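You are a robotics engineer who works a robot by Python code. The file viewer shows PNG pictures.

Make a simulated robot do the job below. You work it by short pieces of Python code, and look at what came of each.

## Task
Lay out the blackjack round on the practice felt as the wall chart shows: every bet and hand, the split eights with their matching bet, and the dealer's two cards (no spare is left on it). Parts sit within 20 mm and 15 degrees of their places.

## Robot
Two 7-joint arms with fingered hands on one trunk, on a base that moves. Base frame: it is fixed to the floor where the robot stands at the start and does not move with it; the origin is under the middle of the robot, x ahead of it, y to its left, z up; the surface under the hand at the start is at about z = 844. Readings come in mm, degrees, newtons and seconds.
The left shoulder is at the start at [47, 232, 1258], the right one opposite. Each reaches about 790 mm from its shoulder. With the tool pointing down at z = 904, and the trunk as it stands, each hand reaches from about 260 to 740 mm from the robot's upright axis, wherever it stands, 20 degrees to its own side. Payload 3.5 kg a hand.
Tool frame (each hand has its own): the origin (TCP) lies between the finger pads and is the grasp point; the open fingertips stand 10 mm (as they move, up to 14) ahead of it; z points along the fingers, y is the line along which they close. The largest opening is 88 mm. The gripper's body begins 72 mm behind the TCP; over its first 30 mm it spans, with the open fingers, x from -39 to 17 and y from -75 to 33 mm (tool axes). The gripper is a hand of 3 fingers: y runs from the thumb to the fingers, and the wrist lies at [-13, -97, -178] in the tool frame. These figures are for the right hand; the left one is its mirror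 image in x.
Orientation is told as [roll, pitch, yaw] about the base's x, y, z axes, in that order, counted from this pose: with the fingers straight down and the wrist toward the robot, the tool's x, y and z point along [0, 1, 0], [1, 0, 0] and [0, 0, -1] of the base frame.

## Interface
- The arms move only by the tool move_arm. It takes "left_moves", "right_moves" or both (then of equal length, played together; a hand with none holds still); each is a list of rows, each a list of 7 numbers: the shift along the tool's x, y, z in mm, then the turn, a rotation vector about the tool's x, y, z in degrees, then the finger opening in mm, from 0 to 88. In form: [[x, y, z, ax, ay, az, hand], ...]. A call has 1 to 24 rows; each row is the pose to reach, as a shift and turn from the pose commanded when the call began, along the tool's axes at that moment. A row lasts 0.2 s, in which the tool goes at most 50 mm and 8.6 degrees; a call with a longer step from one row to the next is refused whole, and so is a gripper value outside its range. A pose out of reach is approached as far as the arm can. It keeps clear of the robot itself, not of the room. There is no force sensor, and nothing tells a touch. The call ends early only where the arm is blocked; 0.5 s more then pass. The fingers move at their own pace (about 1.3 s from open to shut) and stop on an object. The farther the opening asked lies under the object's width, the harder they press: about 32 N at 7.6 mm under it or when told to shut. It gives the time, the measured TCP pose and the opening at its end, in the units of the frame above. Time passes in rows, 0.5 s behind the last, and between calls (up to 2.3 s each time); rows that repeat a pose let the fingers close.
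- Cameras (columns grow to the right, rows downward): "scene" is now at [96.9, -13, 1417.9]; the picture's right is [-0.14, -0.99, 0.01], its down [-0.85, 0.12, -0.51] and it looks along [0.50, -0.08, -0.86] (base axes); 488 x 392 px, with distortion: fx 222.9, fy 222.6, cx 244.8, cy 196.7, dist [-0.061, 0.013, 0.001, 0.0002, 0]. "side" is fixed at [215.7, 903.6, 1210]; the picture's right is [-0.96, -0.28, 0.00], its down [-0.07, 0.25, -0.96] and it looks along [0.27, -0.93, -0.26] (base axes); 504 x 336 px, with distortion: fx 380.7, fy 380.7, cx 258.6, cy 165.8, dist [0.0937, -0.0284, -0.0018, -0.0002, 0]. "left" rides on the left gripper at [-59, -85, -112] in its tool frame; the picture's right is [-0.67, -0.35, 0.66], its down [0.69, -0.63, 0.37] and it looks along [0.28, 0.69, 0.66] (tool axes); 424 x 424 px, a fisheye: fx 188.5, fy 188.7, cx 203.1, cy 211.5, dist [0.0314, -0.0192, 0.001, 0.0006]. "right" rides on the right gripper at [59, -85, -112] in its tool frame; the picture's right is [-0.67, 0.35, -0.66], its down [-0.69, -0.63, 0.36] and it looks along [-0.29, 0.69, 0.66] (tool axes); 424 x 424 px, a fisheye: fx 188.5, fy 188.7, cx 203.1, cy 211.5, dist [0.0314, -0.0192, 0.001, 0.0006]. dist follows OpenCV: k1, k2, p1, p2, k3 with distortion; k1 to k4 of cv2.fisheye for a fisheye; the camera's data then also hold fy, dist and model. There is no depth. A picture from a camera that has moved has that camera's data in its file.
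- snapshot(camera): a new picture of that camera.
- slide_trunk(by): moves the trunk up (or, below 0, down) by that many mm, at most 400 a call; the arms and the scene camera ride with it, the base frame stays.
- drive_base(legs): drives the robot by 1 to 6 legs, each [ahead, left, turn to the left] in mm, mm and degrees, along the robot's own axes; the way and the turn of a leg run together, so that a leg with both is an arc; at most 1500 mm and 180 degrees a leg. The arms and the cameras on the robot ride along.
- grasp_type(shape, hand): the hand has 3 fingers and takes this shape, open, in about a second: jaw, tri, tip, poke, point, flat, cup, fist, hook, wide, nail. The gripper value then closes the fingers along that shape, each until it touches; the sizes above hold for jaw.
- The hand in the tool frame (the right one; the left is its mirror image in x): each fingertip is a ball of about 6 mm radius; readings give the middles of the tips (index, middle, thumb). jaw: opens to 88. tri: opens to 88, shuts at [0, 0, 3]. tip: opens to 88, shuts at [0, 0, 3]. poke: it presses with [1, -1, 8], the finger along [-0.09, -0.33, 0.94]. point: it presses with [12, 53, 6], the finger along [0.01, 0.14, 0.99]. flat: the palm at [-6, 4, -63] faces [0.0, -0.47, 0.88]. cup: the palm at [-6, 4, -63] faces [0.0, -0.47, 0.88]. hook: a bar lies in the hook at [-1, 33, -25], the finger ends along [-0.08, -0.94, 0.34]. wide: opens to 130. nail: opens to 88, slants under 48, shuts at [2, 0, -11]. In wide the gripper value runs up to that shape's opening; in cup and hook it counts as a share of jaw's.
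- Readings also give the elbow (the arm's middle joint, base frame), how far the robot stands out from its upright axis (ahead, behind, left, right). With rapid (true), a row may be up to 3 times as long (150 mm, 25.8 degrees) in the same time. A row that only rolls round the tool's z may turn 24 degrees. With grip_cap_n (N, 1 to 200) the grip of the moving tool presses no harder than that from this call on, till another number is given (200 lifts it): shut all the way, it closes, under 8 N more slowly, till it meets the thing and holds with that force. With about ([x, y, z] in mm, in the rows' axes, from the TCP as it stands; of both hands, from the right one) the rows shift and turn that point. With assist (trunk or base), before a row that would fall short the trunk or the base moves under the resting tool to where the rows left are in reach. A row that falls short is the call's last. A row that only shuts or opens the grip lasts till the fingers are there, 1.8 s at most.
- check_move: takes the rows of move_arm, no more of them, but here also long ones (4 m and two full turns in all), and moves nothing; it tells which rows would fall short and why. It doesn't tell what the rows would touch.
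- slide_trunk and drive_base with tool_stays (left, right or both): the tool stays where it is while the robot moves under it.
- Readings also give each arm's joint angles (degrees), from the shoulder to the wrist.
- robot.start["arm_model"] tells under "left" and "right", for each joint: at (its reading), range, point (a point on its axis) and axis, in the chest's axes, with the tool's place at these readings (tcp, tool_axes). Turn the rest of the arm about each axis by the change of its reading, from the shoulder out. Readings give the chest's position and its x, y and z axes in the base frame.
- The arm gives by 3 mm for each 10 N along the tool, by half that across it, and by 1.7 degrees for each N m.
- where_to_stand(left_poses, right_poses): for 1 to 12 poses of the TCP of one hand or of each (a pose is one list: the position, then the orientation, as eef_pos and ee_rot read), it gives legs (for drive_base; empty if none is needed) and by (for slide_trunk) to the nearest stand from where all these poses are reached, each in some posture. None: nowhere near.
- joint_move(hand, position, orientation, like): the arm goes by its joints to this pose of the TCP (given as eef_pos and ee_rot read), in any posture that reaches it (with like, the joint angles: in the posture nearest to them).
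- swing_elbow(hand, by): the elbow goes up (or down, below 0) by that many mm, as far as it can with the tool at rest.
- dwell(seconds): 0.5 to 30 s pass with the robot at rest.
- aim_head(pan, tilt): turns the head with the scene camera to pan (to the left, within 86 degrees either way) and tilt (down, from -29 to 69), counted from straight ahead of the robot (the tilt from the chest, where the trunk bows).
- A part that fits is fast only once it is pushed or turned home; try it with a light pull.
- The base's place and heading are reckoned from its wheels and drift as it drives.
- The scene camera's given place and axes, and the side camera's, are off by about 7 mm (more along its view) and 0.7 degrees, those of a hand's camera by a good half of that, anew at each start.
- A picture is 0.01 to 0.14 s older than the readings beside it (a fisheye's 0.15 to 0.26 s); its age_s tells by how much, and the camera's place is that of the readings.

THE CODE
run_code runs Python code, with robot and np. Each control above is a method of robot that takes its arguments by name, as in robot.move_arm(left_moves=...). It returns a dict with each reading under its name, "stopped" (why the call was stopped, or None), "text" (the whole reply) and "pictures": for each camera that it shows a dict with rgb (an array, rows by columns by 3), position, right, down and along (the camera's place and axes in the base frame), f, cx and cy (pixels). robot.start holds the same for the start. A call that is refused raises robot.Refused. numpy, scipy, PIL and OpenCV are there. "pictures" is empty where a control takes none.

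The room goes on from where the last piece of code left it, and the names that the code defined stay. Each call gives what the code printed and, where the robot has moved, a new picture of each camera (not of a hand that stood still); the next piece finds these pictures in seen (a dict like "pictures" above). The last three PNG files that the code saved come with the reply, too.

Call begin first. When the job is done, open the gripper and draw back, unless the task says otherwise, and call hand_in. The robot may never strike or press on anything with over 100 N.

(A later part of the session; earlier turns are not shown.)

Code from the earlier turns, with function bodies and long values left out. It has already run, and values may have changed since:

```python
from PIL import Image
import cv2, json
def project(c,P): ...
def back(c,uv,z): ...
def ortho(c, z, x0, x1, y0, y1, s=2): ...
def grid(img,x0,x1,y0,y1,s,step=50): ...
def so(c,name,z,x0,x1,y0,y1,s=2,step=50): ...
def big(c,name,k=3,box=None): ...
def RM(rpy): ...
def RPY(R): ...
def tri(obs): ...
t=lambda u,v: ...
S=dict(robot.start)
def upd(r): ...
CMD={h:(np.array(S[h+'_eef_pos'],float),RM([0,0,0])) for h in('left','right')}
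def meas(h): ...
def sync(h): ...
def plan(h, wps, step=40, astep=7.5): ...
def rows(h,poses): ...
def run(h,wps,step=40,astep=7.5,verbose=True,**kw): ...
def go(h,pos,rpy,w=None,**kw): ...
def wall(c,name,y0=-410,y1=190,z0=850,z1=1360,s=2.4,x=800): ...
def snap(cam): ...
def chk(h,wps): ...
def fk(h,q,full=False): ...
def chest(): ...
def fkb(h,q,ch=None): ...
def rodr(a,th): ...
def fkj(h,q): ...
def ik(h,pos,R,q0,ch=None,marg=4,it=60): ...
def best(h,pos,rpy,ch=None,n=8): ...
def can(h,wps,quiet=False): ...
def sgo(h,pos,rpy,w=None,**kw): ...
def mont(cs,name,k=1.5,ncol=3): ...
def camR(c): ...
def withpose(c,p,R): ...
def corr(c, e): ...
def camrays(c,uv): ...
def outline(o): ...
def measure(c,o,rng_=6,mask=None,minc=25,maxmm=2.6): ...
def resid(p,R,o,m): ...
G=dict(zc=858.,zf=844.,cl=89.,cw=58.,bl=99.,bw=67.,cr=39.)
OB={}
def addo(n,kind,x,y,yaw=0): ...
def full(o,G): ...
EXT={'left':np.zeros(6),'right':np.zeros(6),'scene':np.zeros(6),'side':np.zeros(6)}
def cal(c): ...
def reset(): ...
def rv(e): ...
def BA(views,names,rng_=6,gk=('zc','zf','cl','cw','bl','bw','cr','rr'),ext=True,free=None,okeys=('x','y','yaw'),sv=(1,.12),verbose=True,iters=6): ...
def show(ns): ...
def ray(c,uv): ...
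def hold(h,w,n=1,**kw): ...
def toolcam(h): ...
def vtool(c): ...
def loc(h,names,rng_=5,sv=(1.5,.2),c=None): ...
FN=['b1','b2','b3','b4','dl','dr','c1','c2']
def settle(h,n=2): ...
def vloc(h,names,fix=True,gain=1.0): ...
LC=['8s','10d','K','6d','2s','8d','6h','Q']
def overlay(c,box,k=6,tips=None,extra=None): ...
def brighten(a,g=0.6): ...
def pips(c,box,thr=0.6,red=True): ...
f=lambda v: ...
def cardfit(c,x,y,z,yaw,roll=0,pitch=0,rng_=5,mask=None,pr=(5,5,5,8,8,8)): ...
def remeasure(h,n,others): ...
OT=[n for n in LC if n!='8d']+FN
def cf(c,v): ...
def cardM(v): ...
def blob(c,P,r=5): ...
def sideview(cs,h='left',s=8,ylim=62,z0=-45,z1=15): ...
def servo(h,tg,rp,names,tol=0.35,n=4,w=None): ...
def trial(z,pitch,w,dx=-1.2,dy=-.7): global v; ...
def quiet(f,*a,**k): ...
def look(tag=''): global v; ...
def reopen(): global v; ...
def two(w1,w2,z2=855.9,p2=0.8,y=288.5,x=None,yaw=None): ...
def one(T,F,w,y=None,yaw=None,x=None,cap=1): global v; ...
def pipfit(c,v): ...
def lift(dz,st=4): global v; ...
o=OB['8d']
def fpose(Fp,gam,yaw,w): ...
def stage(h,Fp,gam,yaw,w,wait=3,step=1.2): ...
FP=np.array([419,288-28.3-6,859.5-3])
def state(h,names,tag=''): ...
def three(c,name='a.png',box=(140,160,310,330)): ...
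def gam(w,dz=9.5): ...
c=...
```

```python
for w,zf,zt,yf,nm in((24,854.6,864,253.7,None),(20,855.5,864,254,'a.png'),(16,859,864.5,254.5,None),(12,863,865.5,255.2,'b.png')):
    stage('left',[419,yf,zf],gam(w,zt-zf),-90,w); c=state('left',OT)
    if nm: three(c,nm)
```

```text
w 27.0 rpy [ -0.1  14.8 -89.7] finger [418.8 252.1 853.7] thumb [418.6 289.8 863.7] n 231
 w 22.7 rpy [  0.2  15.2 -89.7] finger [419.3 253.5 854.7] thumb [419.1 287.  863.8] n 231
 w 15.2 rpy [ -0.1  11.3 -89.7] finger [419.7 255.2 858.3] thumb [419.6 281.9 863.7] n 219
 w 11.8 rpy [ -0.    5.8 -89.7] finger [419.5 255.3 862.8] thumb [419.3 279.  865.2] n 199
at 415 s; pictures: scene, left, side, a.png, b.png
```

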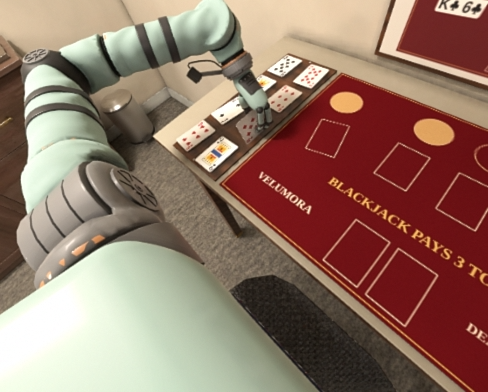

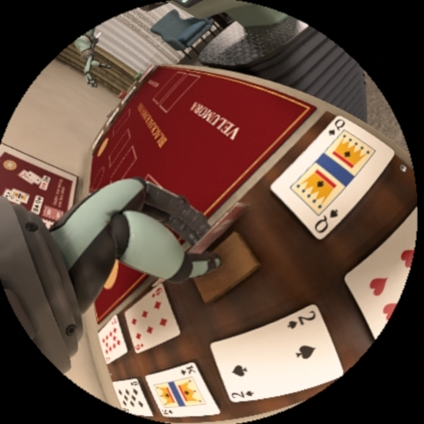

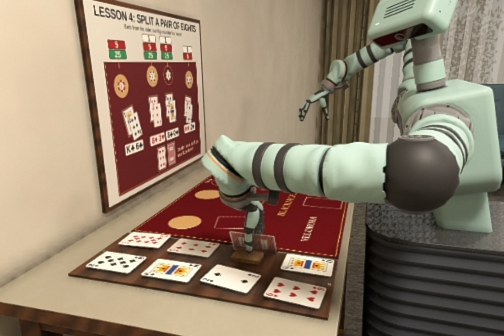

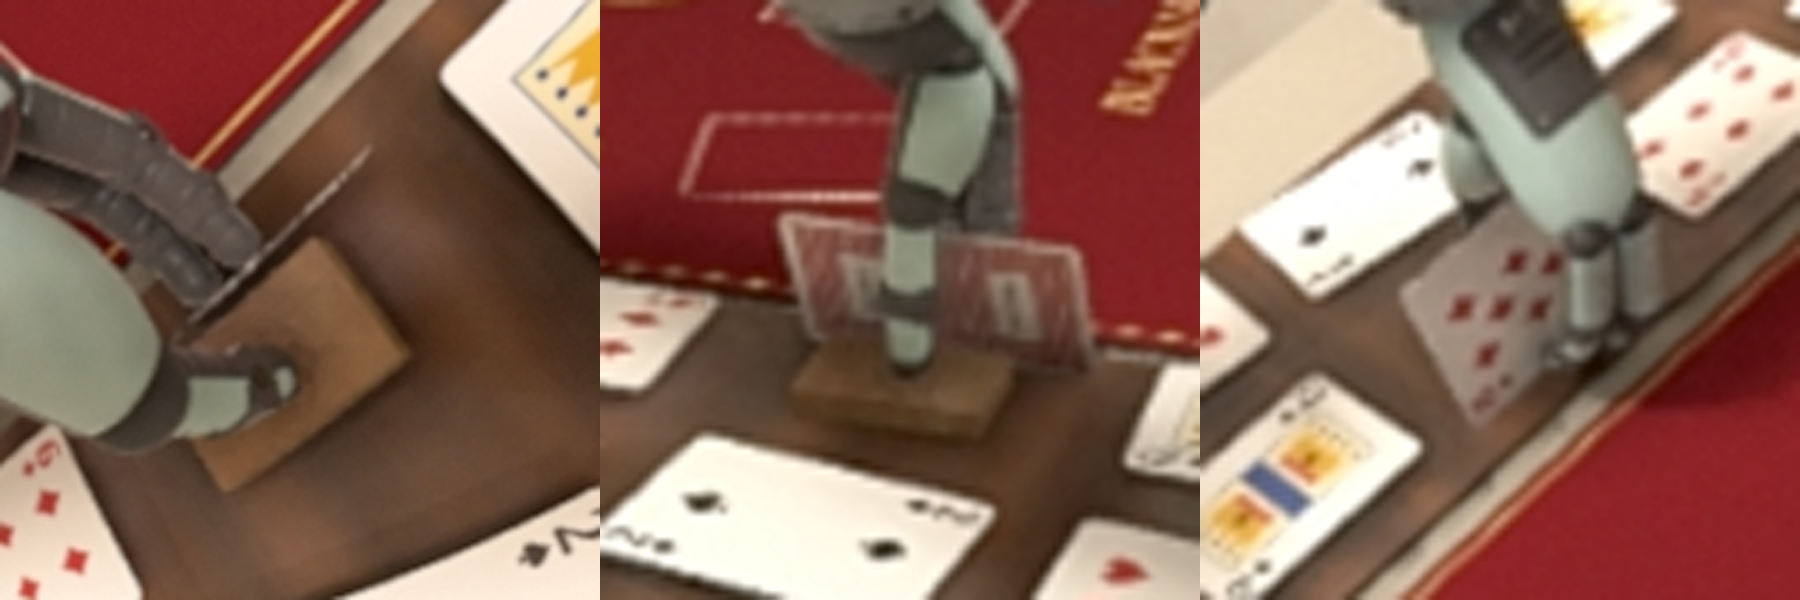

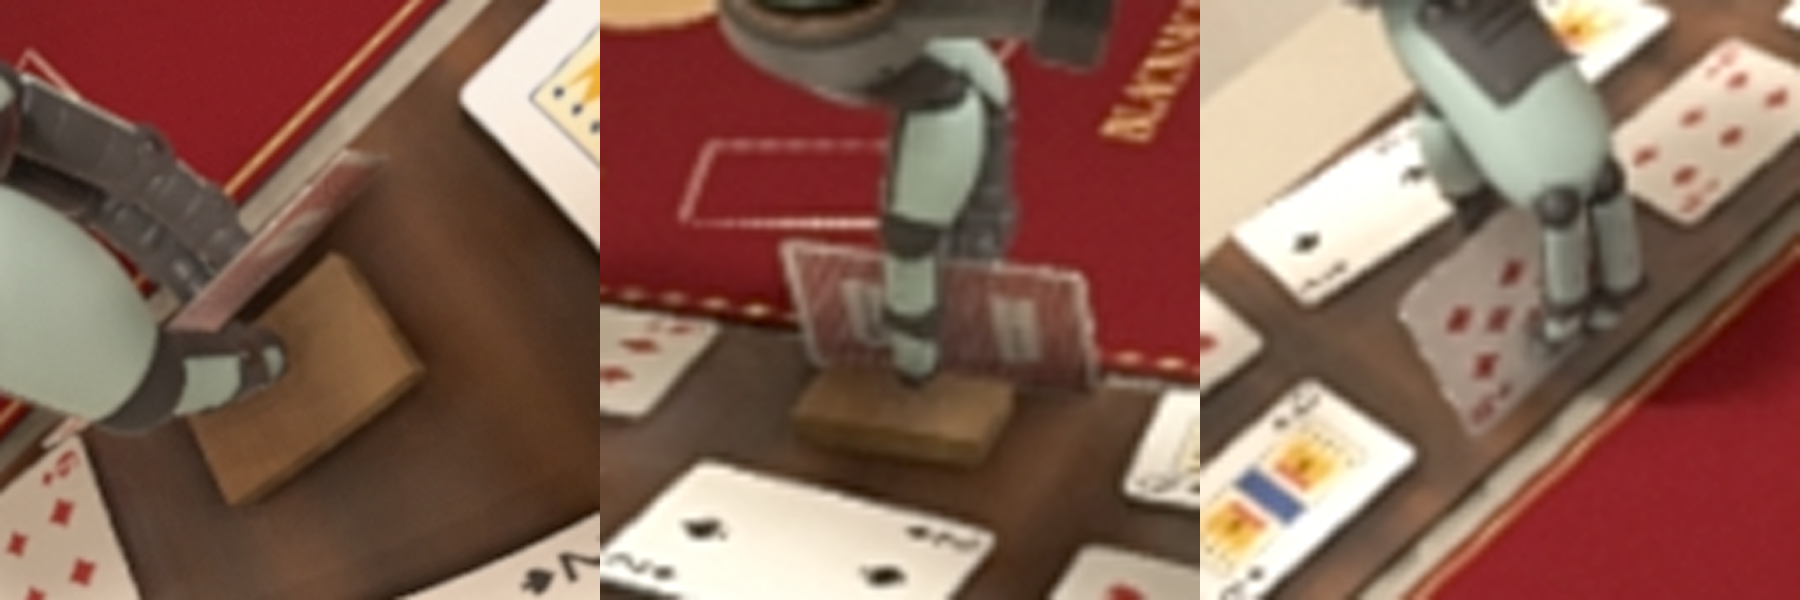

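```python
stage('left',[419,255.2,866],0,-90,8); c=state('left',OT); three(c,'a.png')
p,R,_=fpose([419,255,866],0,-90,2); run('left',[(p,R,0,1.2)]+[(p,R,0)]*4,verbose=False,grip_cap_n=3); c=state('left',OT); three(c,'b.png'); print(S['left_fingertips'])
```

```text
w 8.1 rpy [ -0.   -0.1 -89.7] finger [419.2 254.5 865.6] thumb [419.1 274.6 865.5] n 184
 w 0.0 rpy [  0.   -0.1 -89.7] finger [419.  255.6 864.8] thumb [418.9 267.6 864.8] n 184
[[-7.2, 2.0, 3.8], [8.1, 4.0, 2.8], [0.1, -6.1, 2.9]]
at 419 s; pictures: scene, left, side, a.png, b.png
```

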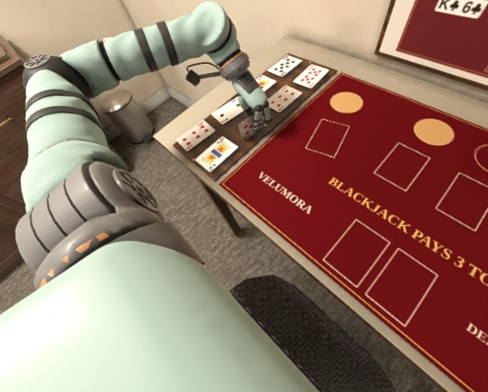

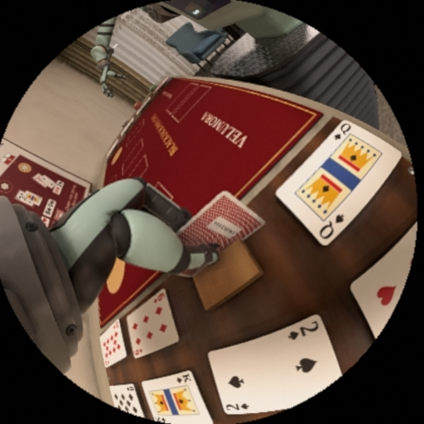

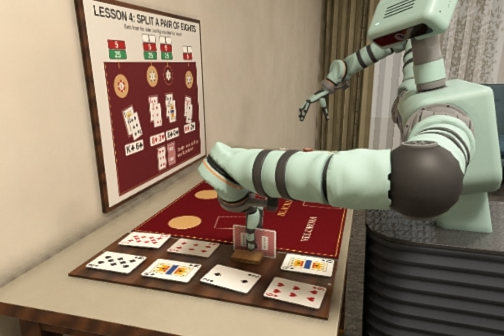

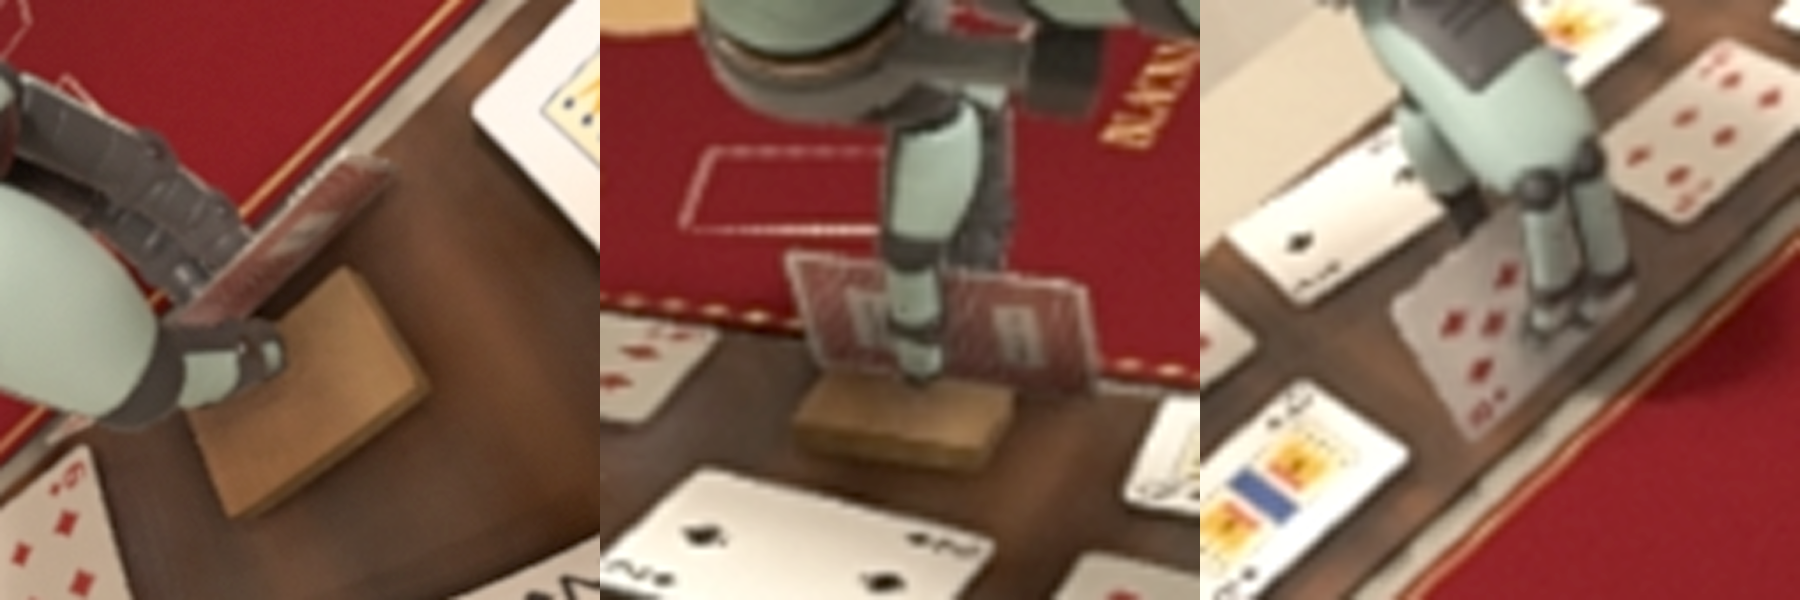

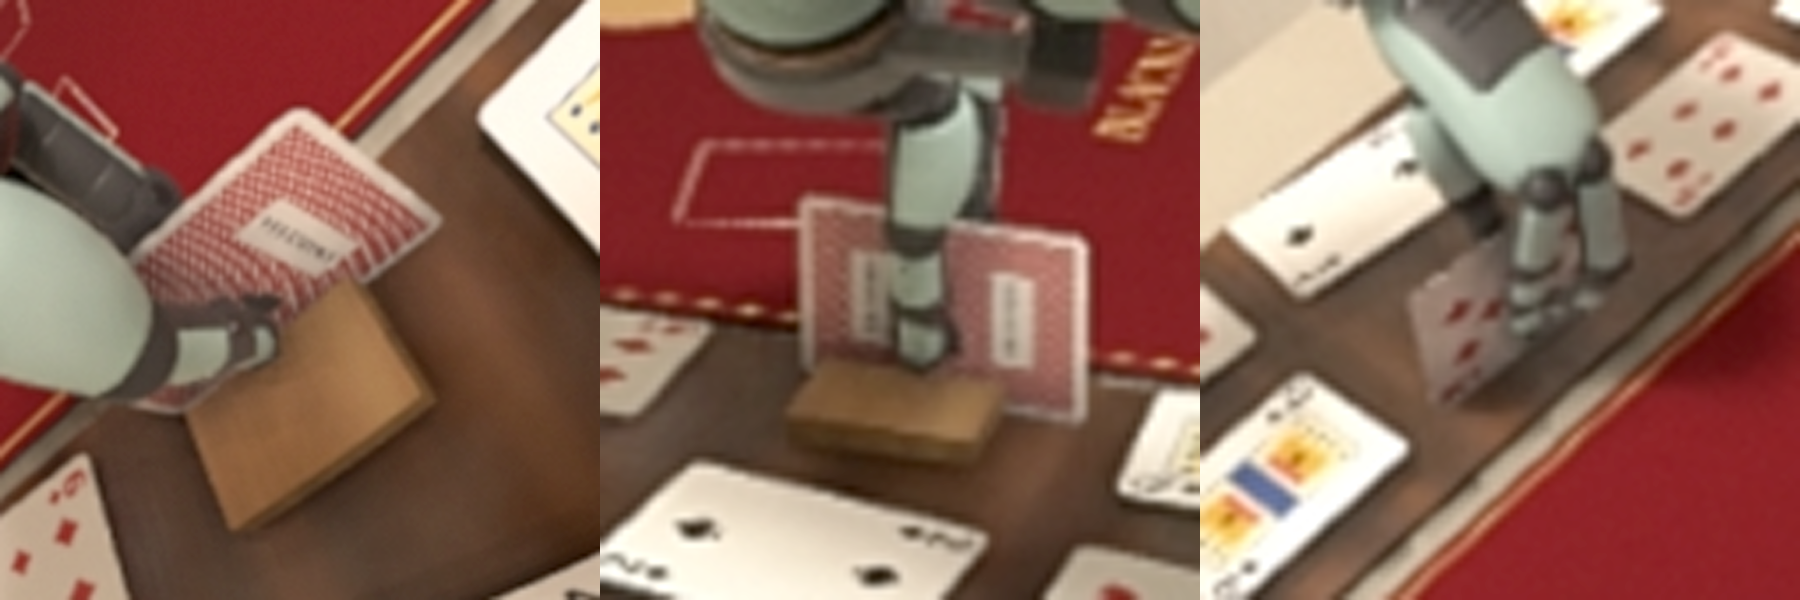

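```python
def held(c,v0=None):
    # card pose in tool frame; starts from a vertical card
    p,R=vtool(c); k=cal(c); kt=withpose(k,R.T@(k['position']-p),R.T@camR(k)); kt['name']='x'
    m=np.zeros((424,424),np.uint8); cv2.circle(m,(208,212),204,1,-1)
    # card frame: x long, y width (up in hand), z normal
    B=np.array([[1,0,0],[0,0,-1],[0,1,0]]).T
    kc=withpose(kt,B.T@kt['position'],B.T@camR(kt)); return kc
def heldview(c,s=5):
    kc=held(c); return np.array(grid(ortho(kc,-0.5,-55,55,-35,55,s),-55,55,-35,55,s,10))
SEQ=[c]
p,R=CMD['left']; run('left',[(p+[0,-1,8],R,0,4)],verbose=False)
for i in range(3):
    c=state('left',OT); SEQ.append(c); print(S['time_s'],S['left_fingertips'])
mont([heldview(c) for c in SEQ],'a.png',1,4); three(c,'b.png')
```

```text
w 0.0 rpy [ -0.   -0.1 -89.7] finger [419.5 254.6 873.4] thumb [419.4 266.6 873.4] n 190
420.1 [[-7.2, 2.0, 3.8], [8.1, 4.0, 2.8], [0.1, -6.1, 2.9]]
 w 0.0 rpy [ -0.   -0.1 -89.7] finger [419.5 254.5 873.4] thumb [419.5 266.5 873.4] n 190
420.8 [[-7.2, 2.0, 3.8], [8.1, 4.0, 2.8], [0.1, -6.1, 2.9]]
 w 0.0 rpy [  0.   -0.1 -89.7] finger [419.5 254.5 873.3] thumb [419.4 266.5 873.3] n 190
421.3 [[-7.2, 2.0, 3.8], [8.1, 4.3, 3.9], [0.1, -6.1, 2.9]]
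at 421 s; pictures: scene, left, side, a.png, b.png
```

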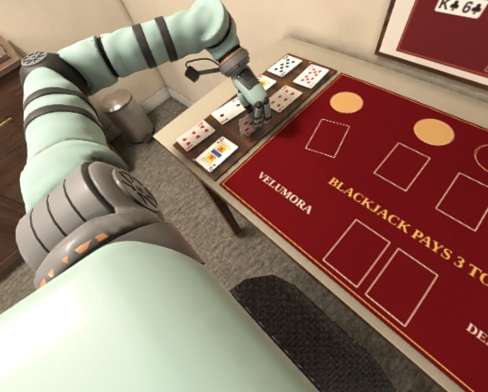

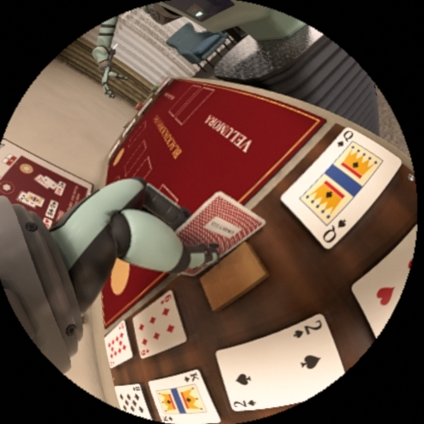

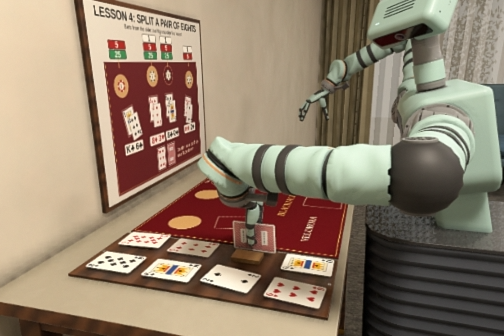

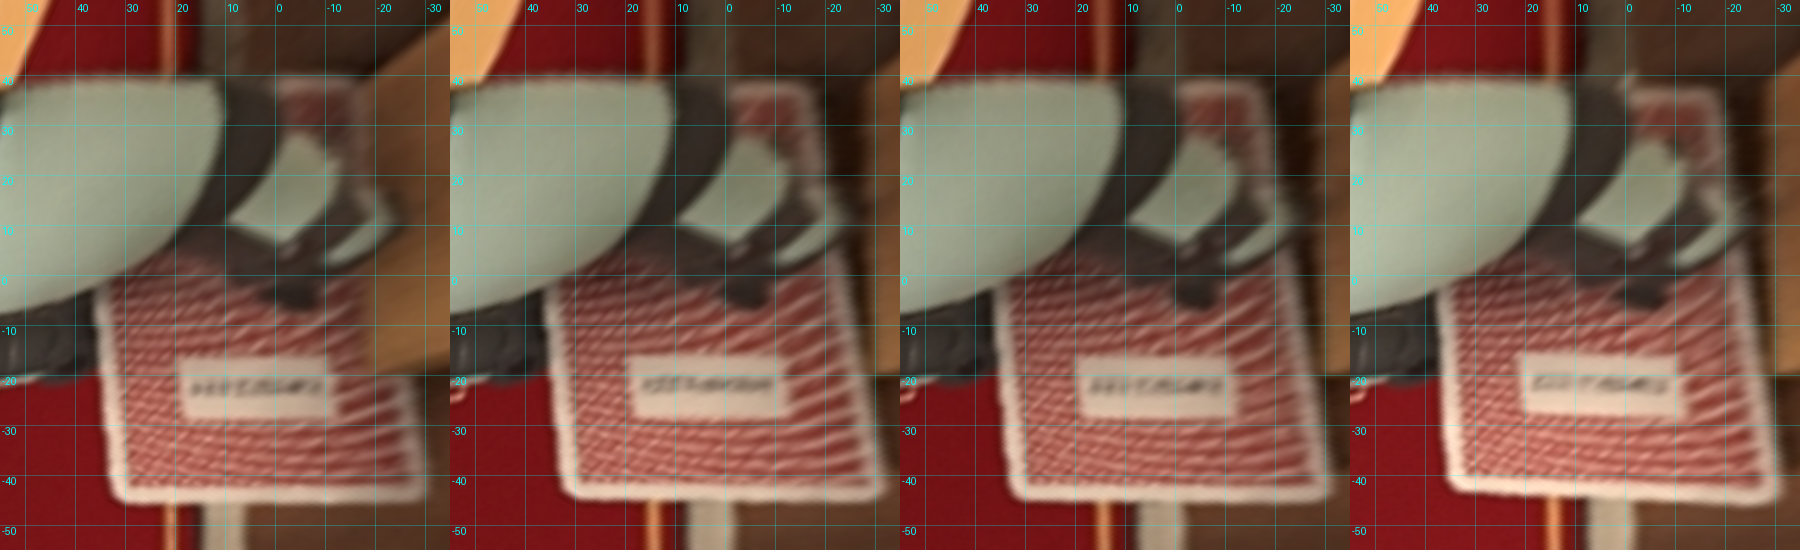

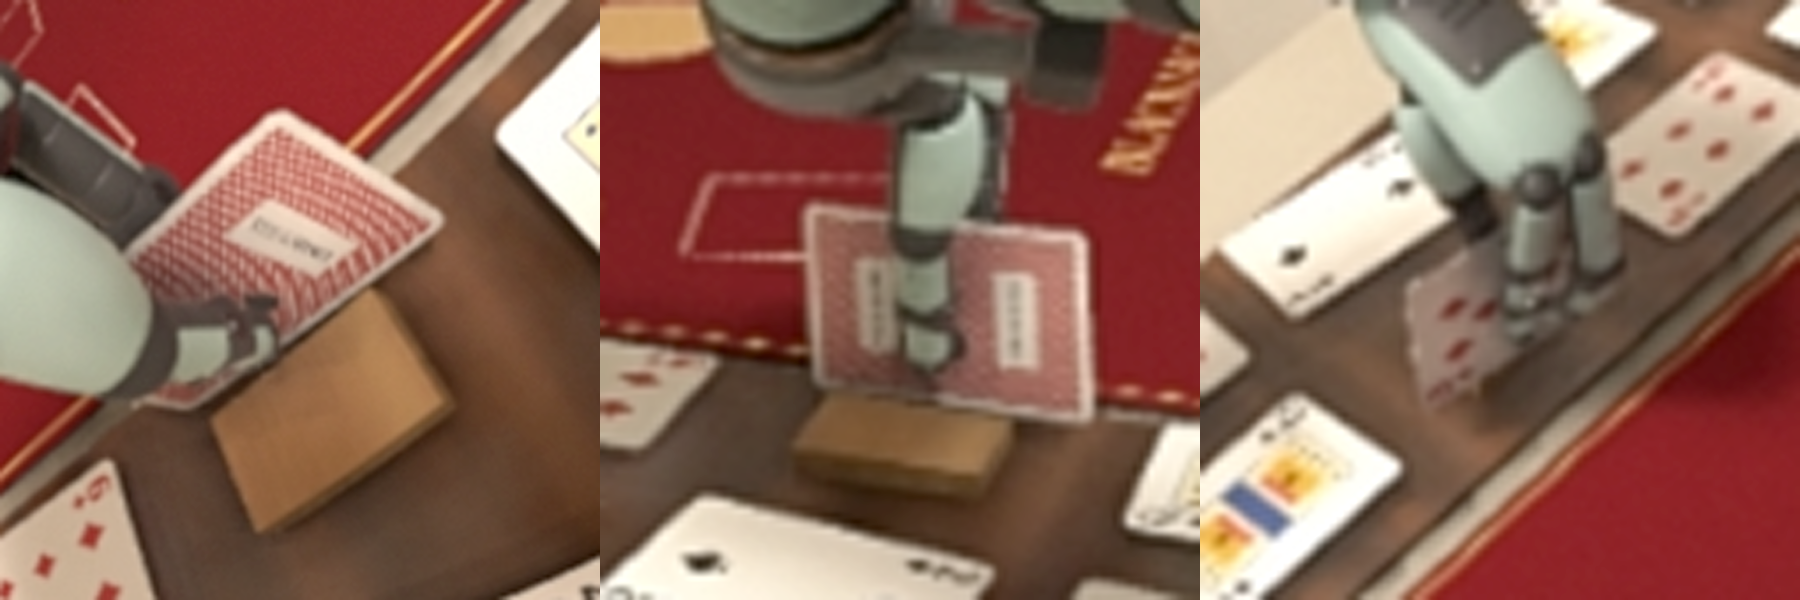

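```python
b=OB['b2']; ye=b['y']-28.7
p,R=CMD['left']
run('left',[(p+[0,0,30],R,0,12),([b['x']+2,ye+2,905],RM([0,-6,-90]),0,28),([b['x']+2,ye+2,880],RM([0,-12,-90]),0,12)],verbose=False)
p,R,c=vloc('left',FN); upd(robot.aim_head(pan=8,tilt=52))
Image.fromarray(heldview(c)).save('b.png'); three(c,'a.png'); print(S['left_fingertips'],S['time_s'])
```

```text
vis [531.6 -56.5 879.1] [  0.23 -11.8  -89.68] d [ 2.5  1.6 -0.9] [ 0.2 -0.2  0.4] n 110 read [531.5, -57.5, 878.3] w 0.0
[[-8.1, 1.5, 3.8], [7.3, 3.0, 3.6], [0.1, -6.1, 2.9]] 427.4
at 427 s; pictures: scene, left, side, b.png, a.png
```

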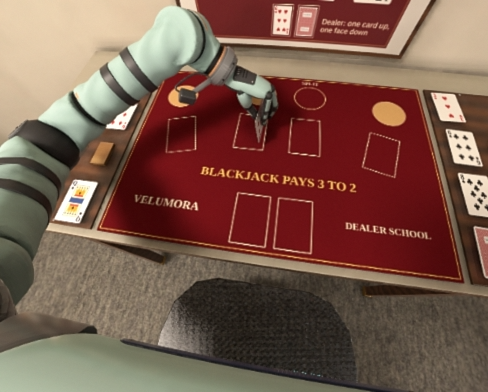

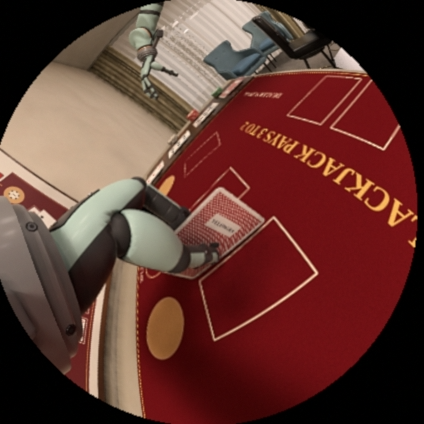

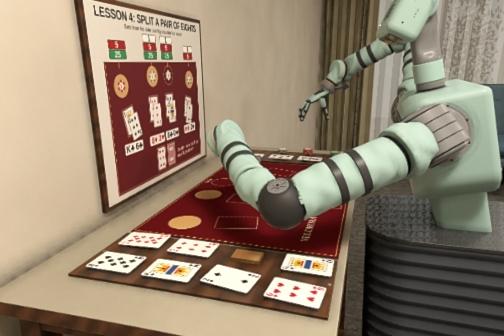

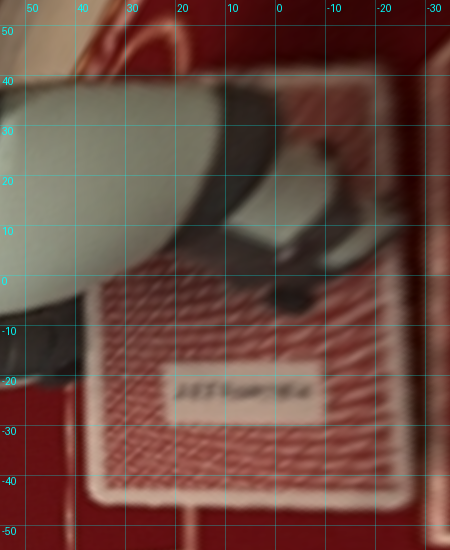

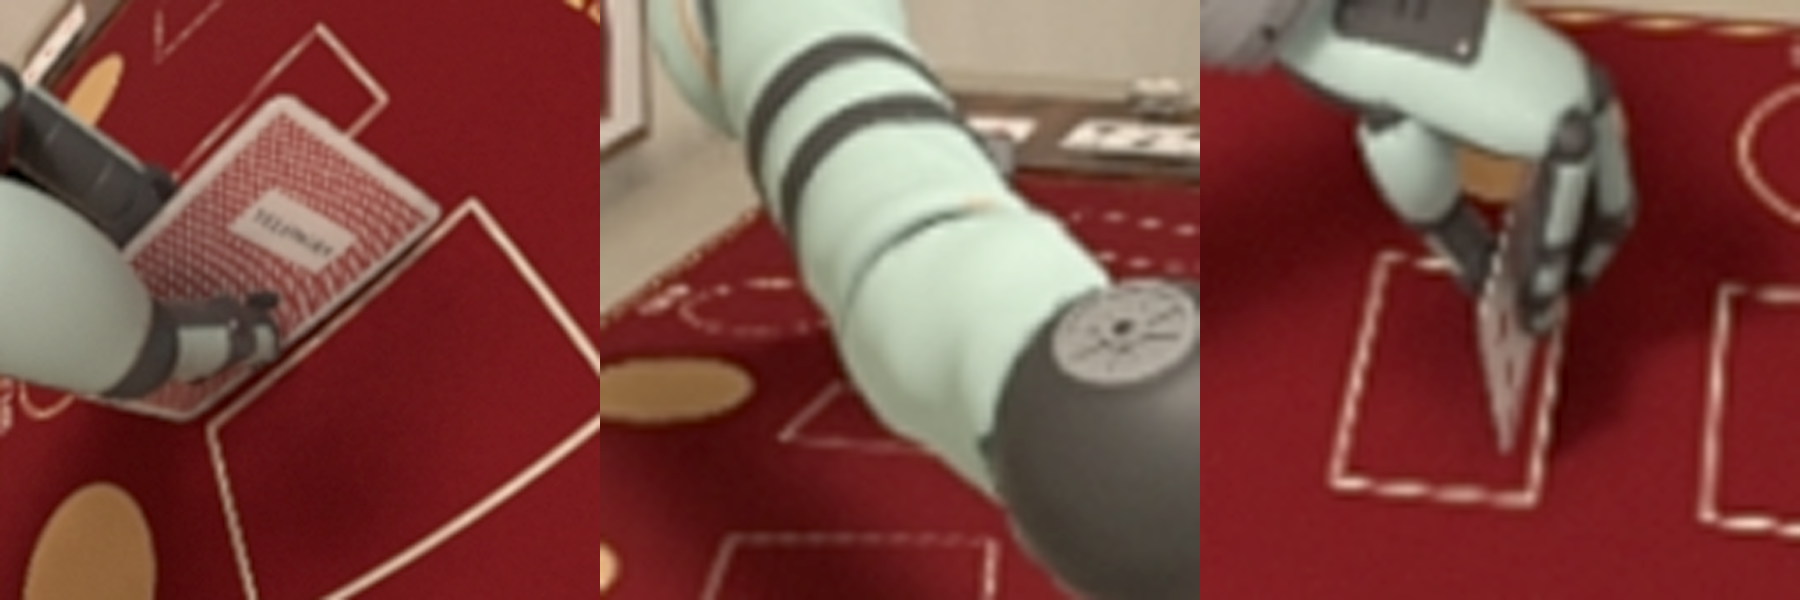

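```python
print(S['left_elbow'],S['left_joint angles'])
MH={}
m=np.zeros((424,424),np.uint8); cv2.circle(m,(208,212),204,1,-1)
cv2.fillPoly(m,[np.array([(0,185),(100,195),(135,205),(160,216),(178,232),(186,242),(222,240),(224,262),(195,274),(170,278),(120,270),(90,315),(0,424)])],0); MH['left']=m
def heldfit(c,v0=None):
    h=c['name']; kc=held(c); kc['name']='scene'; kc.pop('dv',None); e=EXT['scene'].copy(); EXT['scene']=np.zeros(6)
    out=[]
    for r0 in(0,8,-8):
      for p0 in(0,6,-6):
        v_,k=cardfit(kc,-2,8,0,0,r0,p0,rng_=5,mask=MH[h],pr=(8,8,2,10,10,10))
        if v_ is not None: out.append((k,v_))
    EXT['scene']=e; k,v_=max(out,key=lambda o:o[0])
    p,R=vtool(c); B=np.array([[1,0,0],[0,0,-1],[0,1,0]]).T; M=R@B@cardM(v_); cen=p+R@B@v_[:3]
    lo=[cen+M@[s*44.7,-28.7,0] for s in(-1,1)]; up=M[:,1]
    print('held',np.round(v_,1),k,'low corners',np.round(lo,1).tolist(),'lean to thumb',round(float(np.degrees(np.arcsin(-up@R[:,1]/np.linalg.norm(R[:2,1])*0-up[:2]@R[:2,1]/np.linalg.norm(R[:2,1])))),1)); return v_,cen,M,np.array(lo)
for k in SEQ+[c]: heldfit(k)
```

```text
[353.9, 283.1, 969.9] [67.4, 44.6, -40.5, 95.0, 119.6, -78.5, -16.3]
held [-1.9  6.1 -0.3  2.7 -5.6 -0.5] 17 low corners [[372.4, 267.3, 845.6], [461.4, 259.0, 844.9]] lean to thumb -2.6
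held [-1.8  6.1 -0.1  3.  -7.2 -1.4] 18 low corners [[372.7, 267.5, 855.0], [461.5, 256.7, 852.7]] lean to thumb -2.9
held [-1.9  6.6 -0.3  2.8 -7.  -1.3] 19 low corners [[372.7, 267.4, 855.4], [461.4, 257.0, 853.3]] lean to thumb -2.7
held [-1.8  7.  -0.3  4.2 -8.1 -4.4] 19 low corners [[371.6, 268.9, 858.2], [459.9, 256.7, 851.4]] lean to thumb -4.1
held [-2.2  7.  -0.3  4.8 -3.2 -2.3] 19 low corners [[483.9, -55.8, 858.5], [573.1, -60.8, 856.4]] lean to thumb 7.0
at 427 s; pictures: none, as the robot has not moved
```

```python
p,R=CMD['left']
run('left',[(p+[-1.4,-2,-11.5],R,0,4)],verbose=False); c=state('left',FN); heldfit(c)
X=529; SEQ=[]
for w,yf,zf,g in((10,-3.5,863.5,-12),(16,-4.5,857,-6),(22,-5,852.5,0)):
    stage('left',[X,ye+yf,zf],g,-90,w,wait=1,step=2); c=state('left',FN); SEQ.append(c)
three(c,'a.png'); mont([k['rgb'][160:330,140:310] for k in SEQ],'b.png',3,3); print(S['left_elbow'])
```

```text
w 0.0 rpy [  0.2 -11.8 -89.7] finger [530.9 -65.  866.1] thumb [530.9 -53.2 863.7] n 98
held [-2.3  7.  -0.2  5.1 -3.6 -2.6] 18 low corners [[483.0, -57.4, 847.4], [572.2, -63.1, 844.9]] lean to thumb 6.7
 w 9.8 rpy [ -0.1 -12.  -90.1] finger [528.7 -64.3 863.7] thumb [528.7 -43.  859.2] n 98
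 w 16.8 rpy [ -0.   -6.2 -90.1] finger [528.8 -64.6 857.8] thumb [528.9 -35.9 854.7] n 99
 w 21.5 rpy [ -0.2  -0.1 -90.1] finger [528.5 -64.5 852.7] thumb [528.5 -31.  852.7] n 108
[365.0, 269.9, 983.5]
at 436 s; pictures: scene, left, side, a.png, b.png
```

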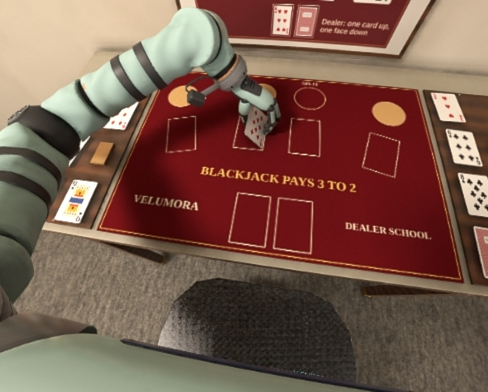

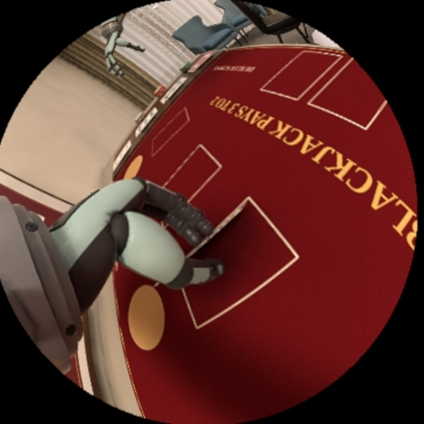

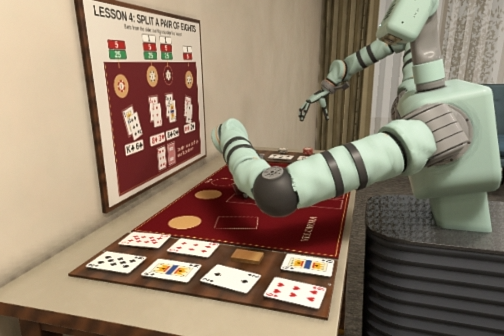

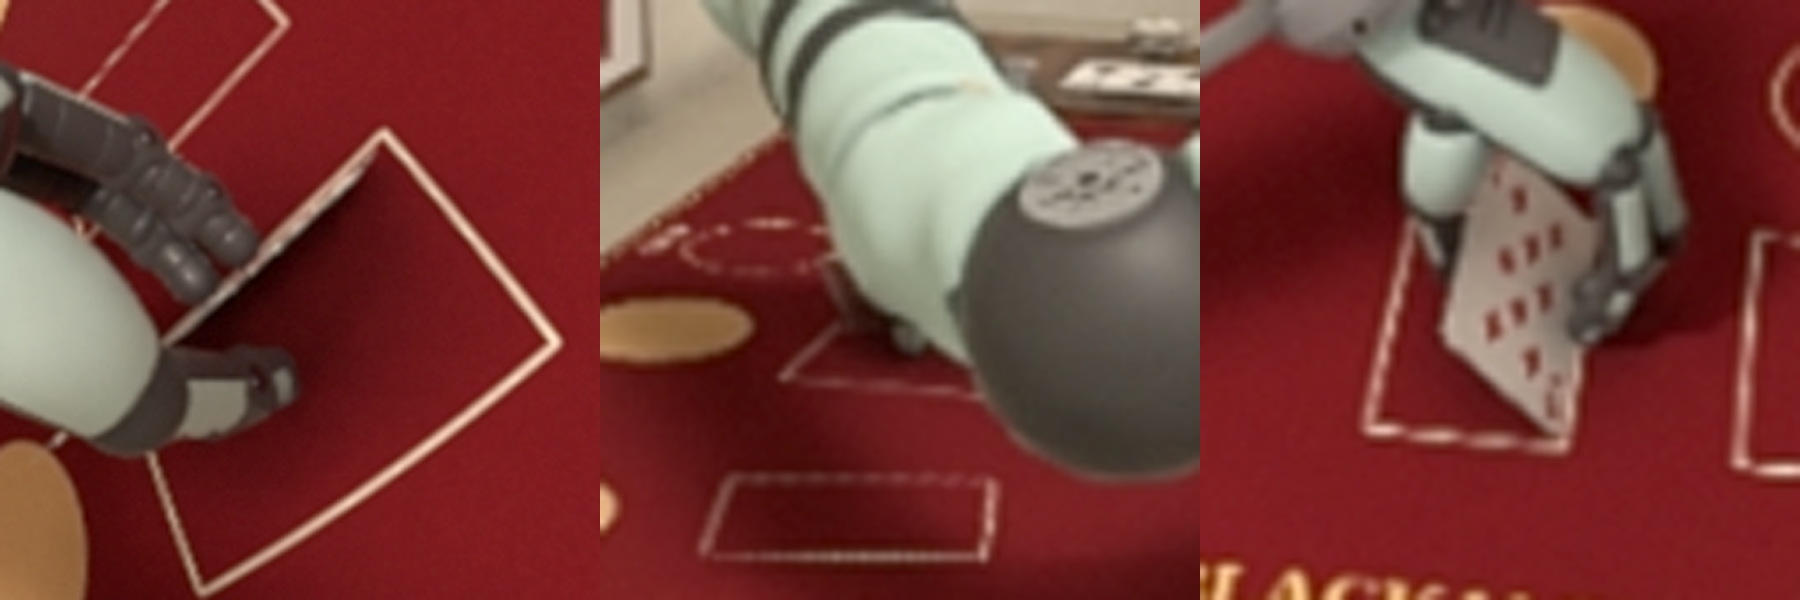

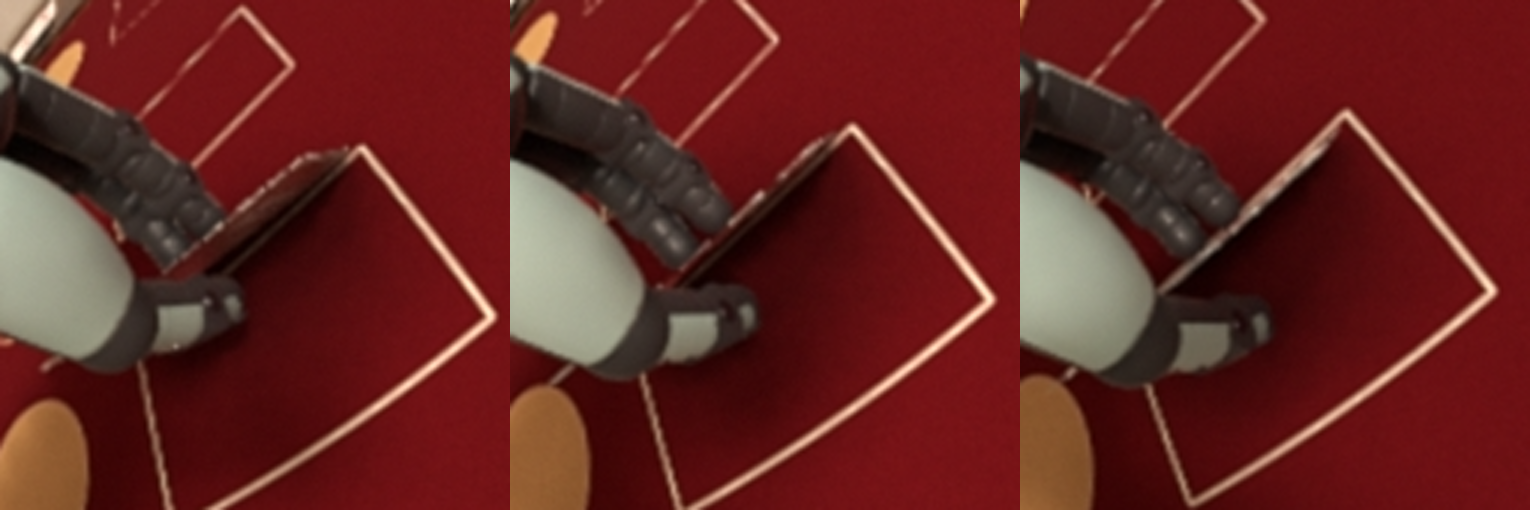

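```python
SEQ=[]
for w in(30,38,45,51,57,66):
    stage('left',[X,ye-5,852],0,-90,w,wait=0,step=2.5); c=state('left',FN); SEQ.append(c)
mont([k['rgb'][160:330,140:310] for k in SEQ],'b.png',3,3)
p,R=CMD['left']; run('left',[(p+[0,0,20],R,66,7),(p+[25,0,50],R,66,20)],verbose=False)
p,R,c=vloc('left',FN); print(cardfit(c,b['x'],b['y'],G['zf']+1,0,rng_=8,pr=(8,8,2,1,1,8)))
so(cal(c),'a.png',G['zf'],450,610,-110,50,4,10)
```

```text
w 31.2 rpy [ -0.2  -0.1 -90.1] finger [528.4 -65.  851.5] thumb [528.4 -21.8 851.5] n 101
 w 37.1 rpy [ -0.2  -0.1 -90.1] finger [528.3 -64.2 851.5] thumb [528.3 -15.1 851.5] n 98
 w 44.4 rpy [ -0.2  -0.1 -90.1] finger [528.6 -64.7 851.9] thumb [528.7  -8.3 851.8] n 97
 w 50.0 rpy [ -0.2  -0.1 -90.1] finger [528.5 -64.4 851.8] thumb [528.6  -2.4 851.8] n 98
 w 55.7 rpy [ -0.2  -0.1 -90.1] finger [528.9 -63.4 852.5] thumb [529.    4.3 852.4] n 97
 w 65.2 rpy [ -0.2  -0.1 -90.1] finger [529.6 -64.2 852. ] thumb [529.8  13.  851.8] n 107
  vis [555.3 -27.1 904.2] [ -0.23  -0.06 -90.15] d [ 1.3 -1.  -0.8] [-0.1  0.2 -0.1] n 131 read [557.0, -28.0, 904.3] w 65.2
(array([526.86770324, -38.5139495 , 844.98774572,  -0.87941923,
         0.29910983,  -0.2568921 ]), 38)
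at 446 s; pictures: scene, left, side, b.png, a.png
```

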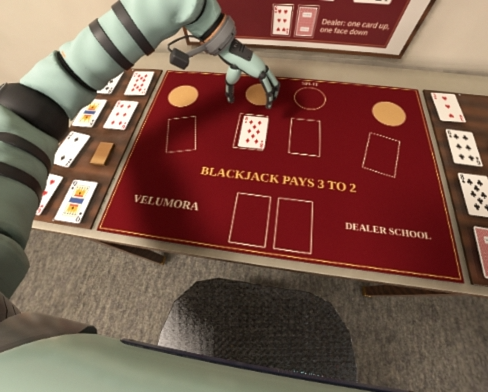

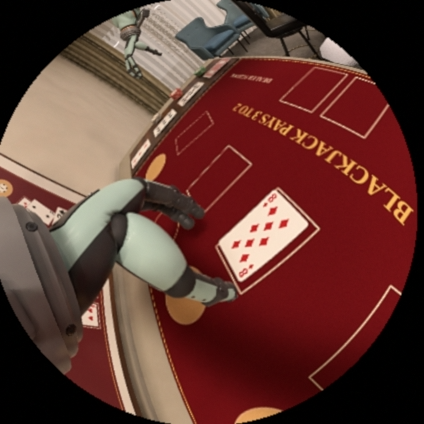

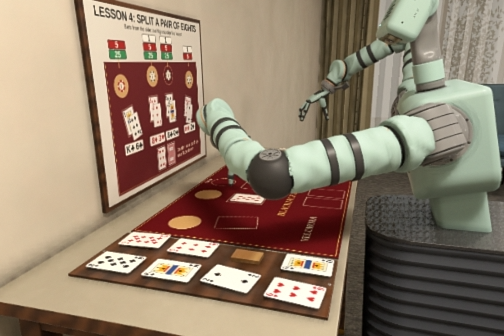

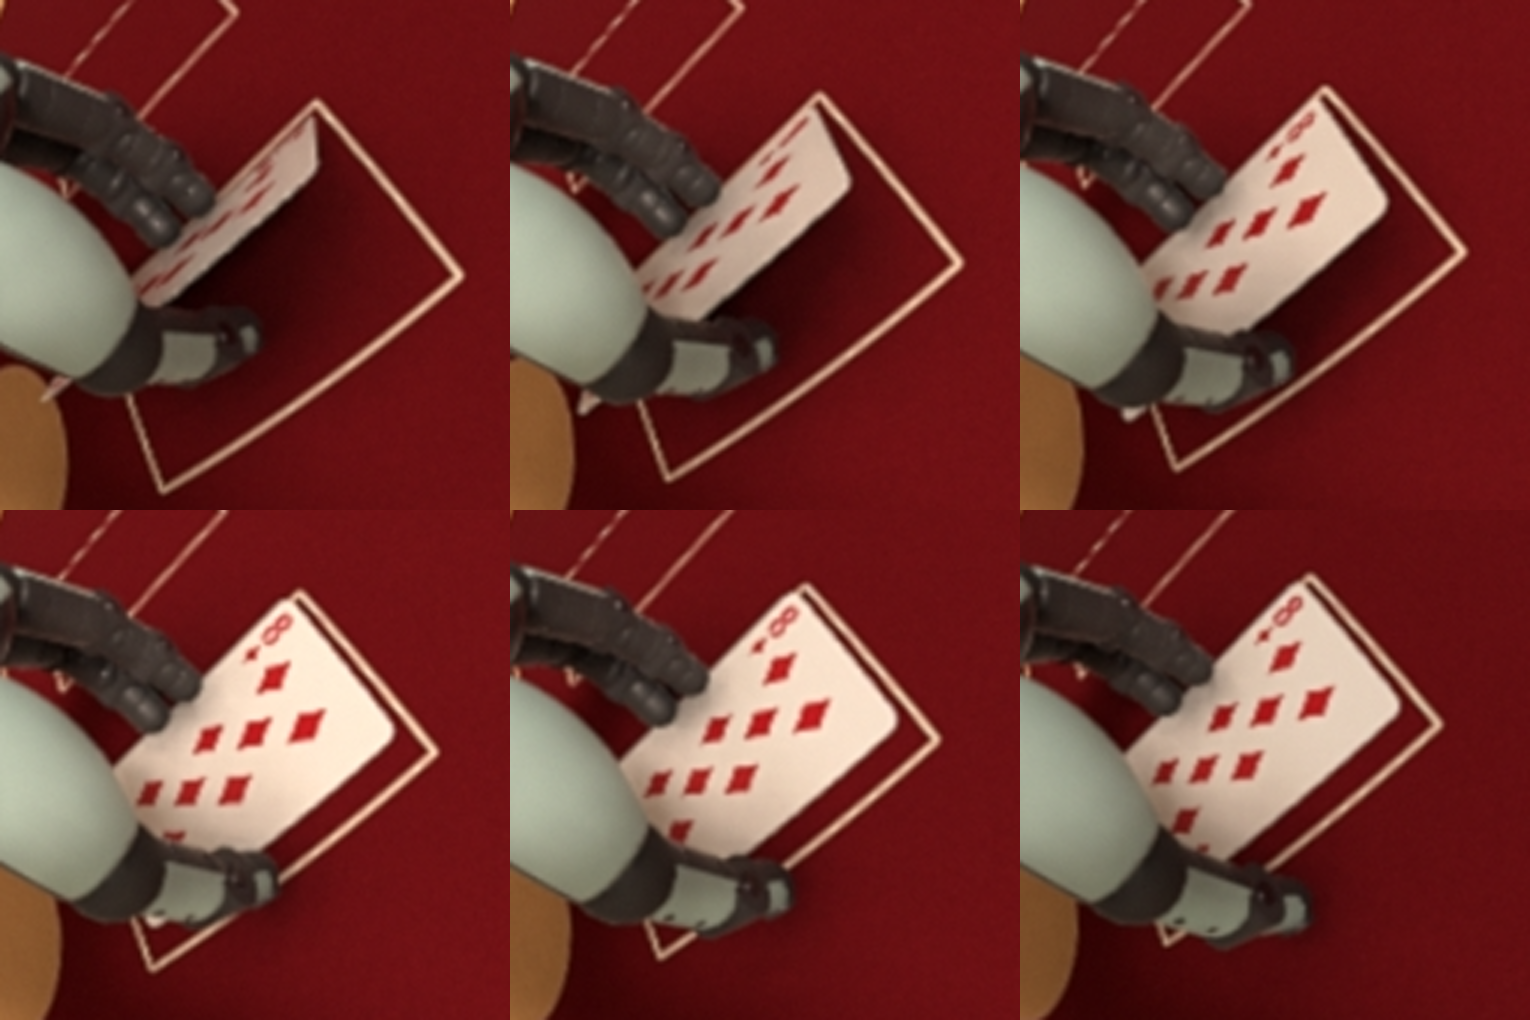

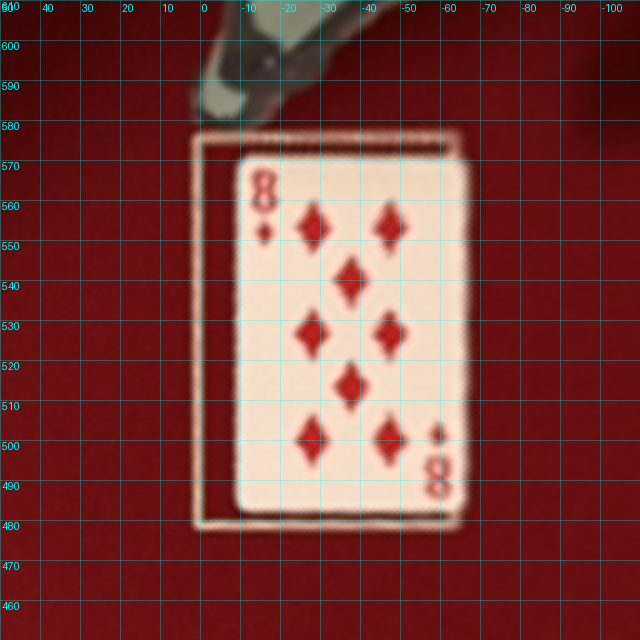

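```python
LC.remove('8d')
sgo('left',[520,120,930],[0,0,-90],66)
sgo('left',[480,290,905],[0,0,-90],66)
p,R,c=vloc('left',LC+FN)
Image.fromarray(brighten(np.array(grid(ortho(cal(c),857,380,470,245,325,9),380,470,245,325,9,10)),.6)).save('a.png')
so(cal(c),'b.png',848,260,710,200,430,2,20)
```

```text
left at [521.3, 118.4, 929.8] [0.0, -0.1, -89.9] w 65.3 err [ 1.3 -1.6 -0.2] t 447.0
   q [67.4, 69.0, -36.9, 97.1, 141.3, -95.9, -20.3] elbow [298.7, 370.4, 1039.5]
left at [477.9, 288.6, 905.5] [-0.1, -0.1, -89.9] w 65.3 err [-2.1 -1.4  0.5] t 449.1
   q [45.4, 87.3, -26.1, 89.5, 157.1, -102.2, -44.9] elbow [203.9, 422.1, 1065.4]
  vis [477.3 288.6 905.4] [ -0.05  -0.03 -90.02] d [-2.7 -1.4  0.4] [-0.   0.1 -0. ] n 213 read [478.1, 288.6, 905.0] w 65.3
at 450 s; pictures: scene, left, side, a.png, b.png
```

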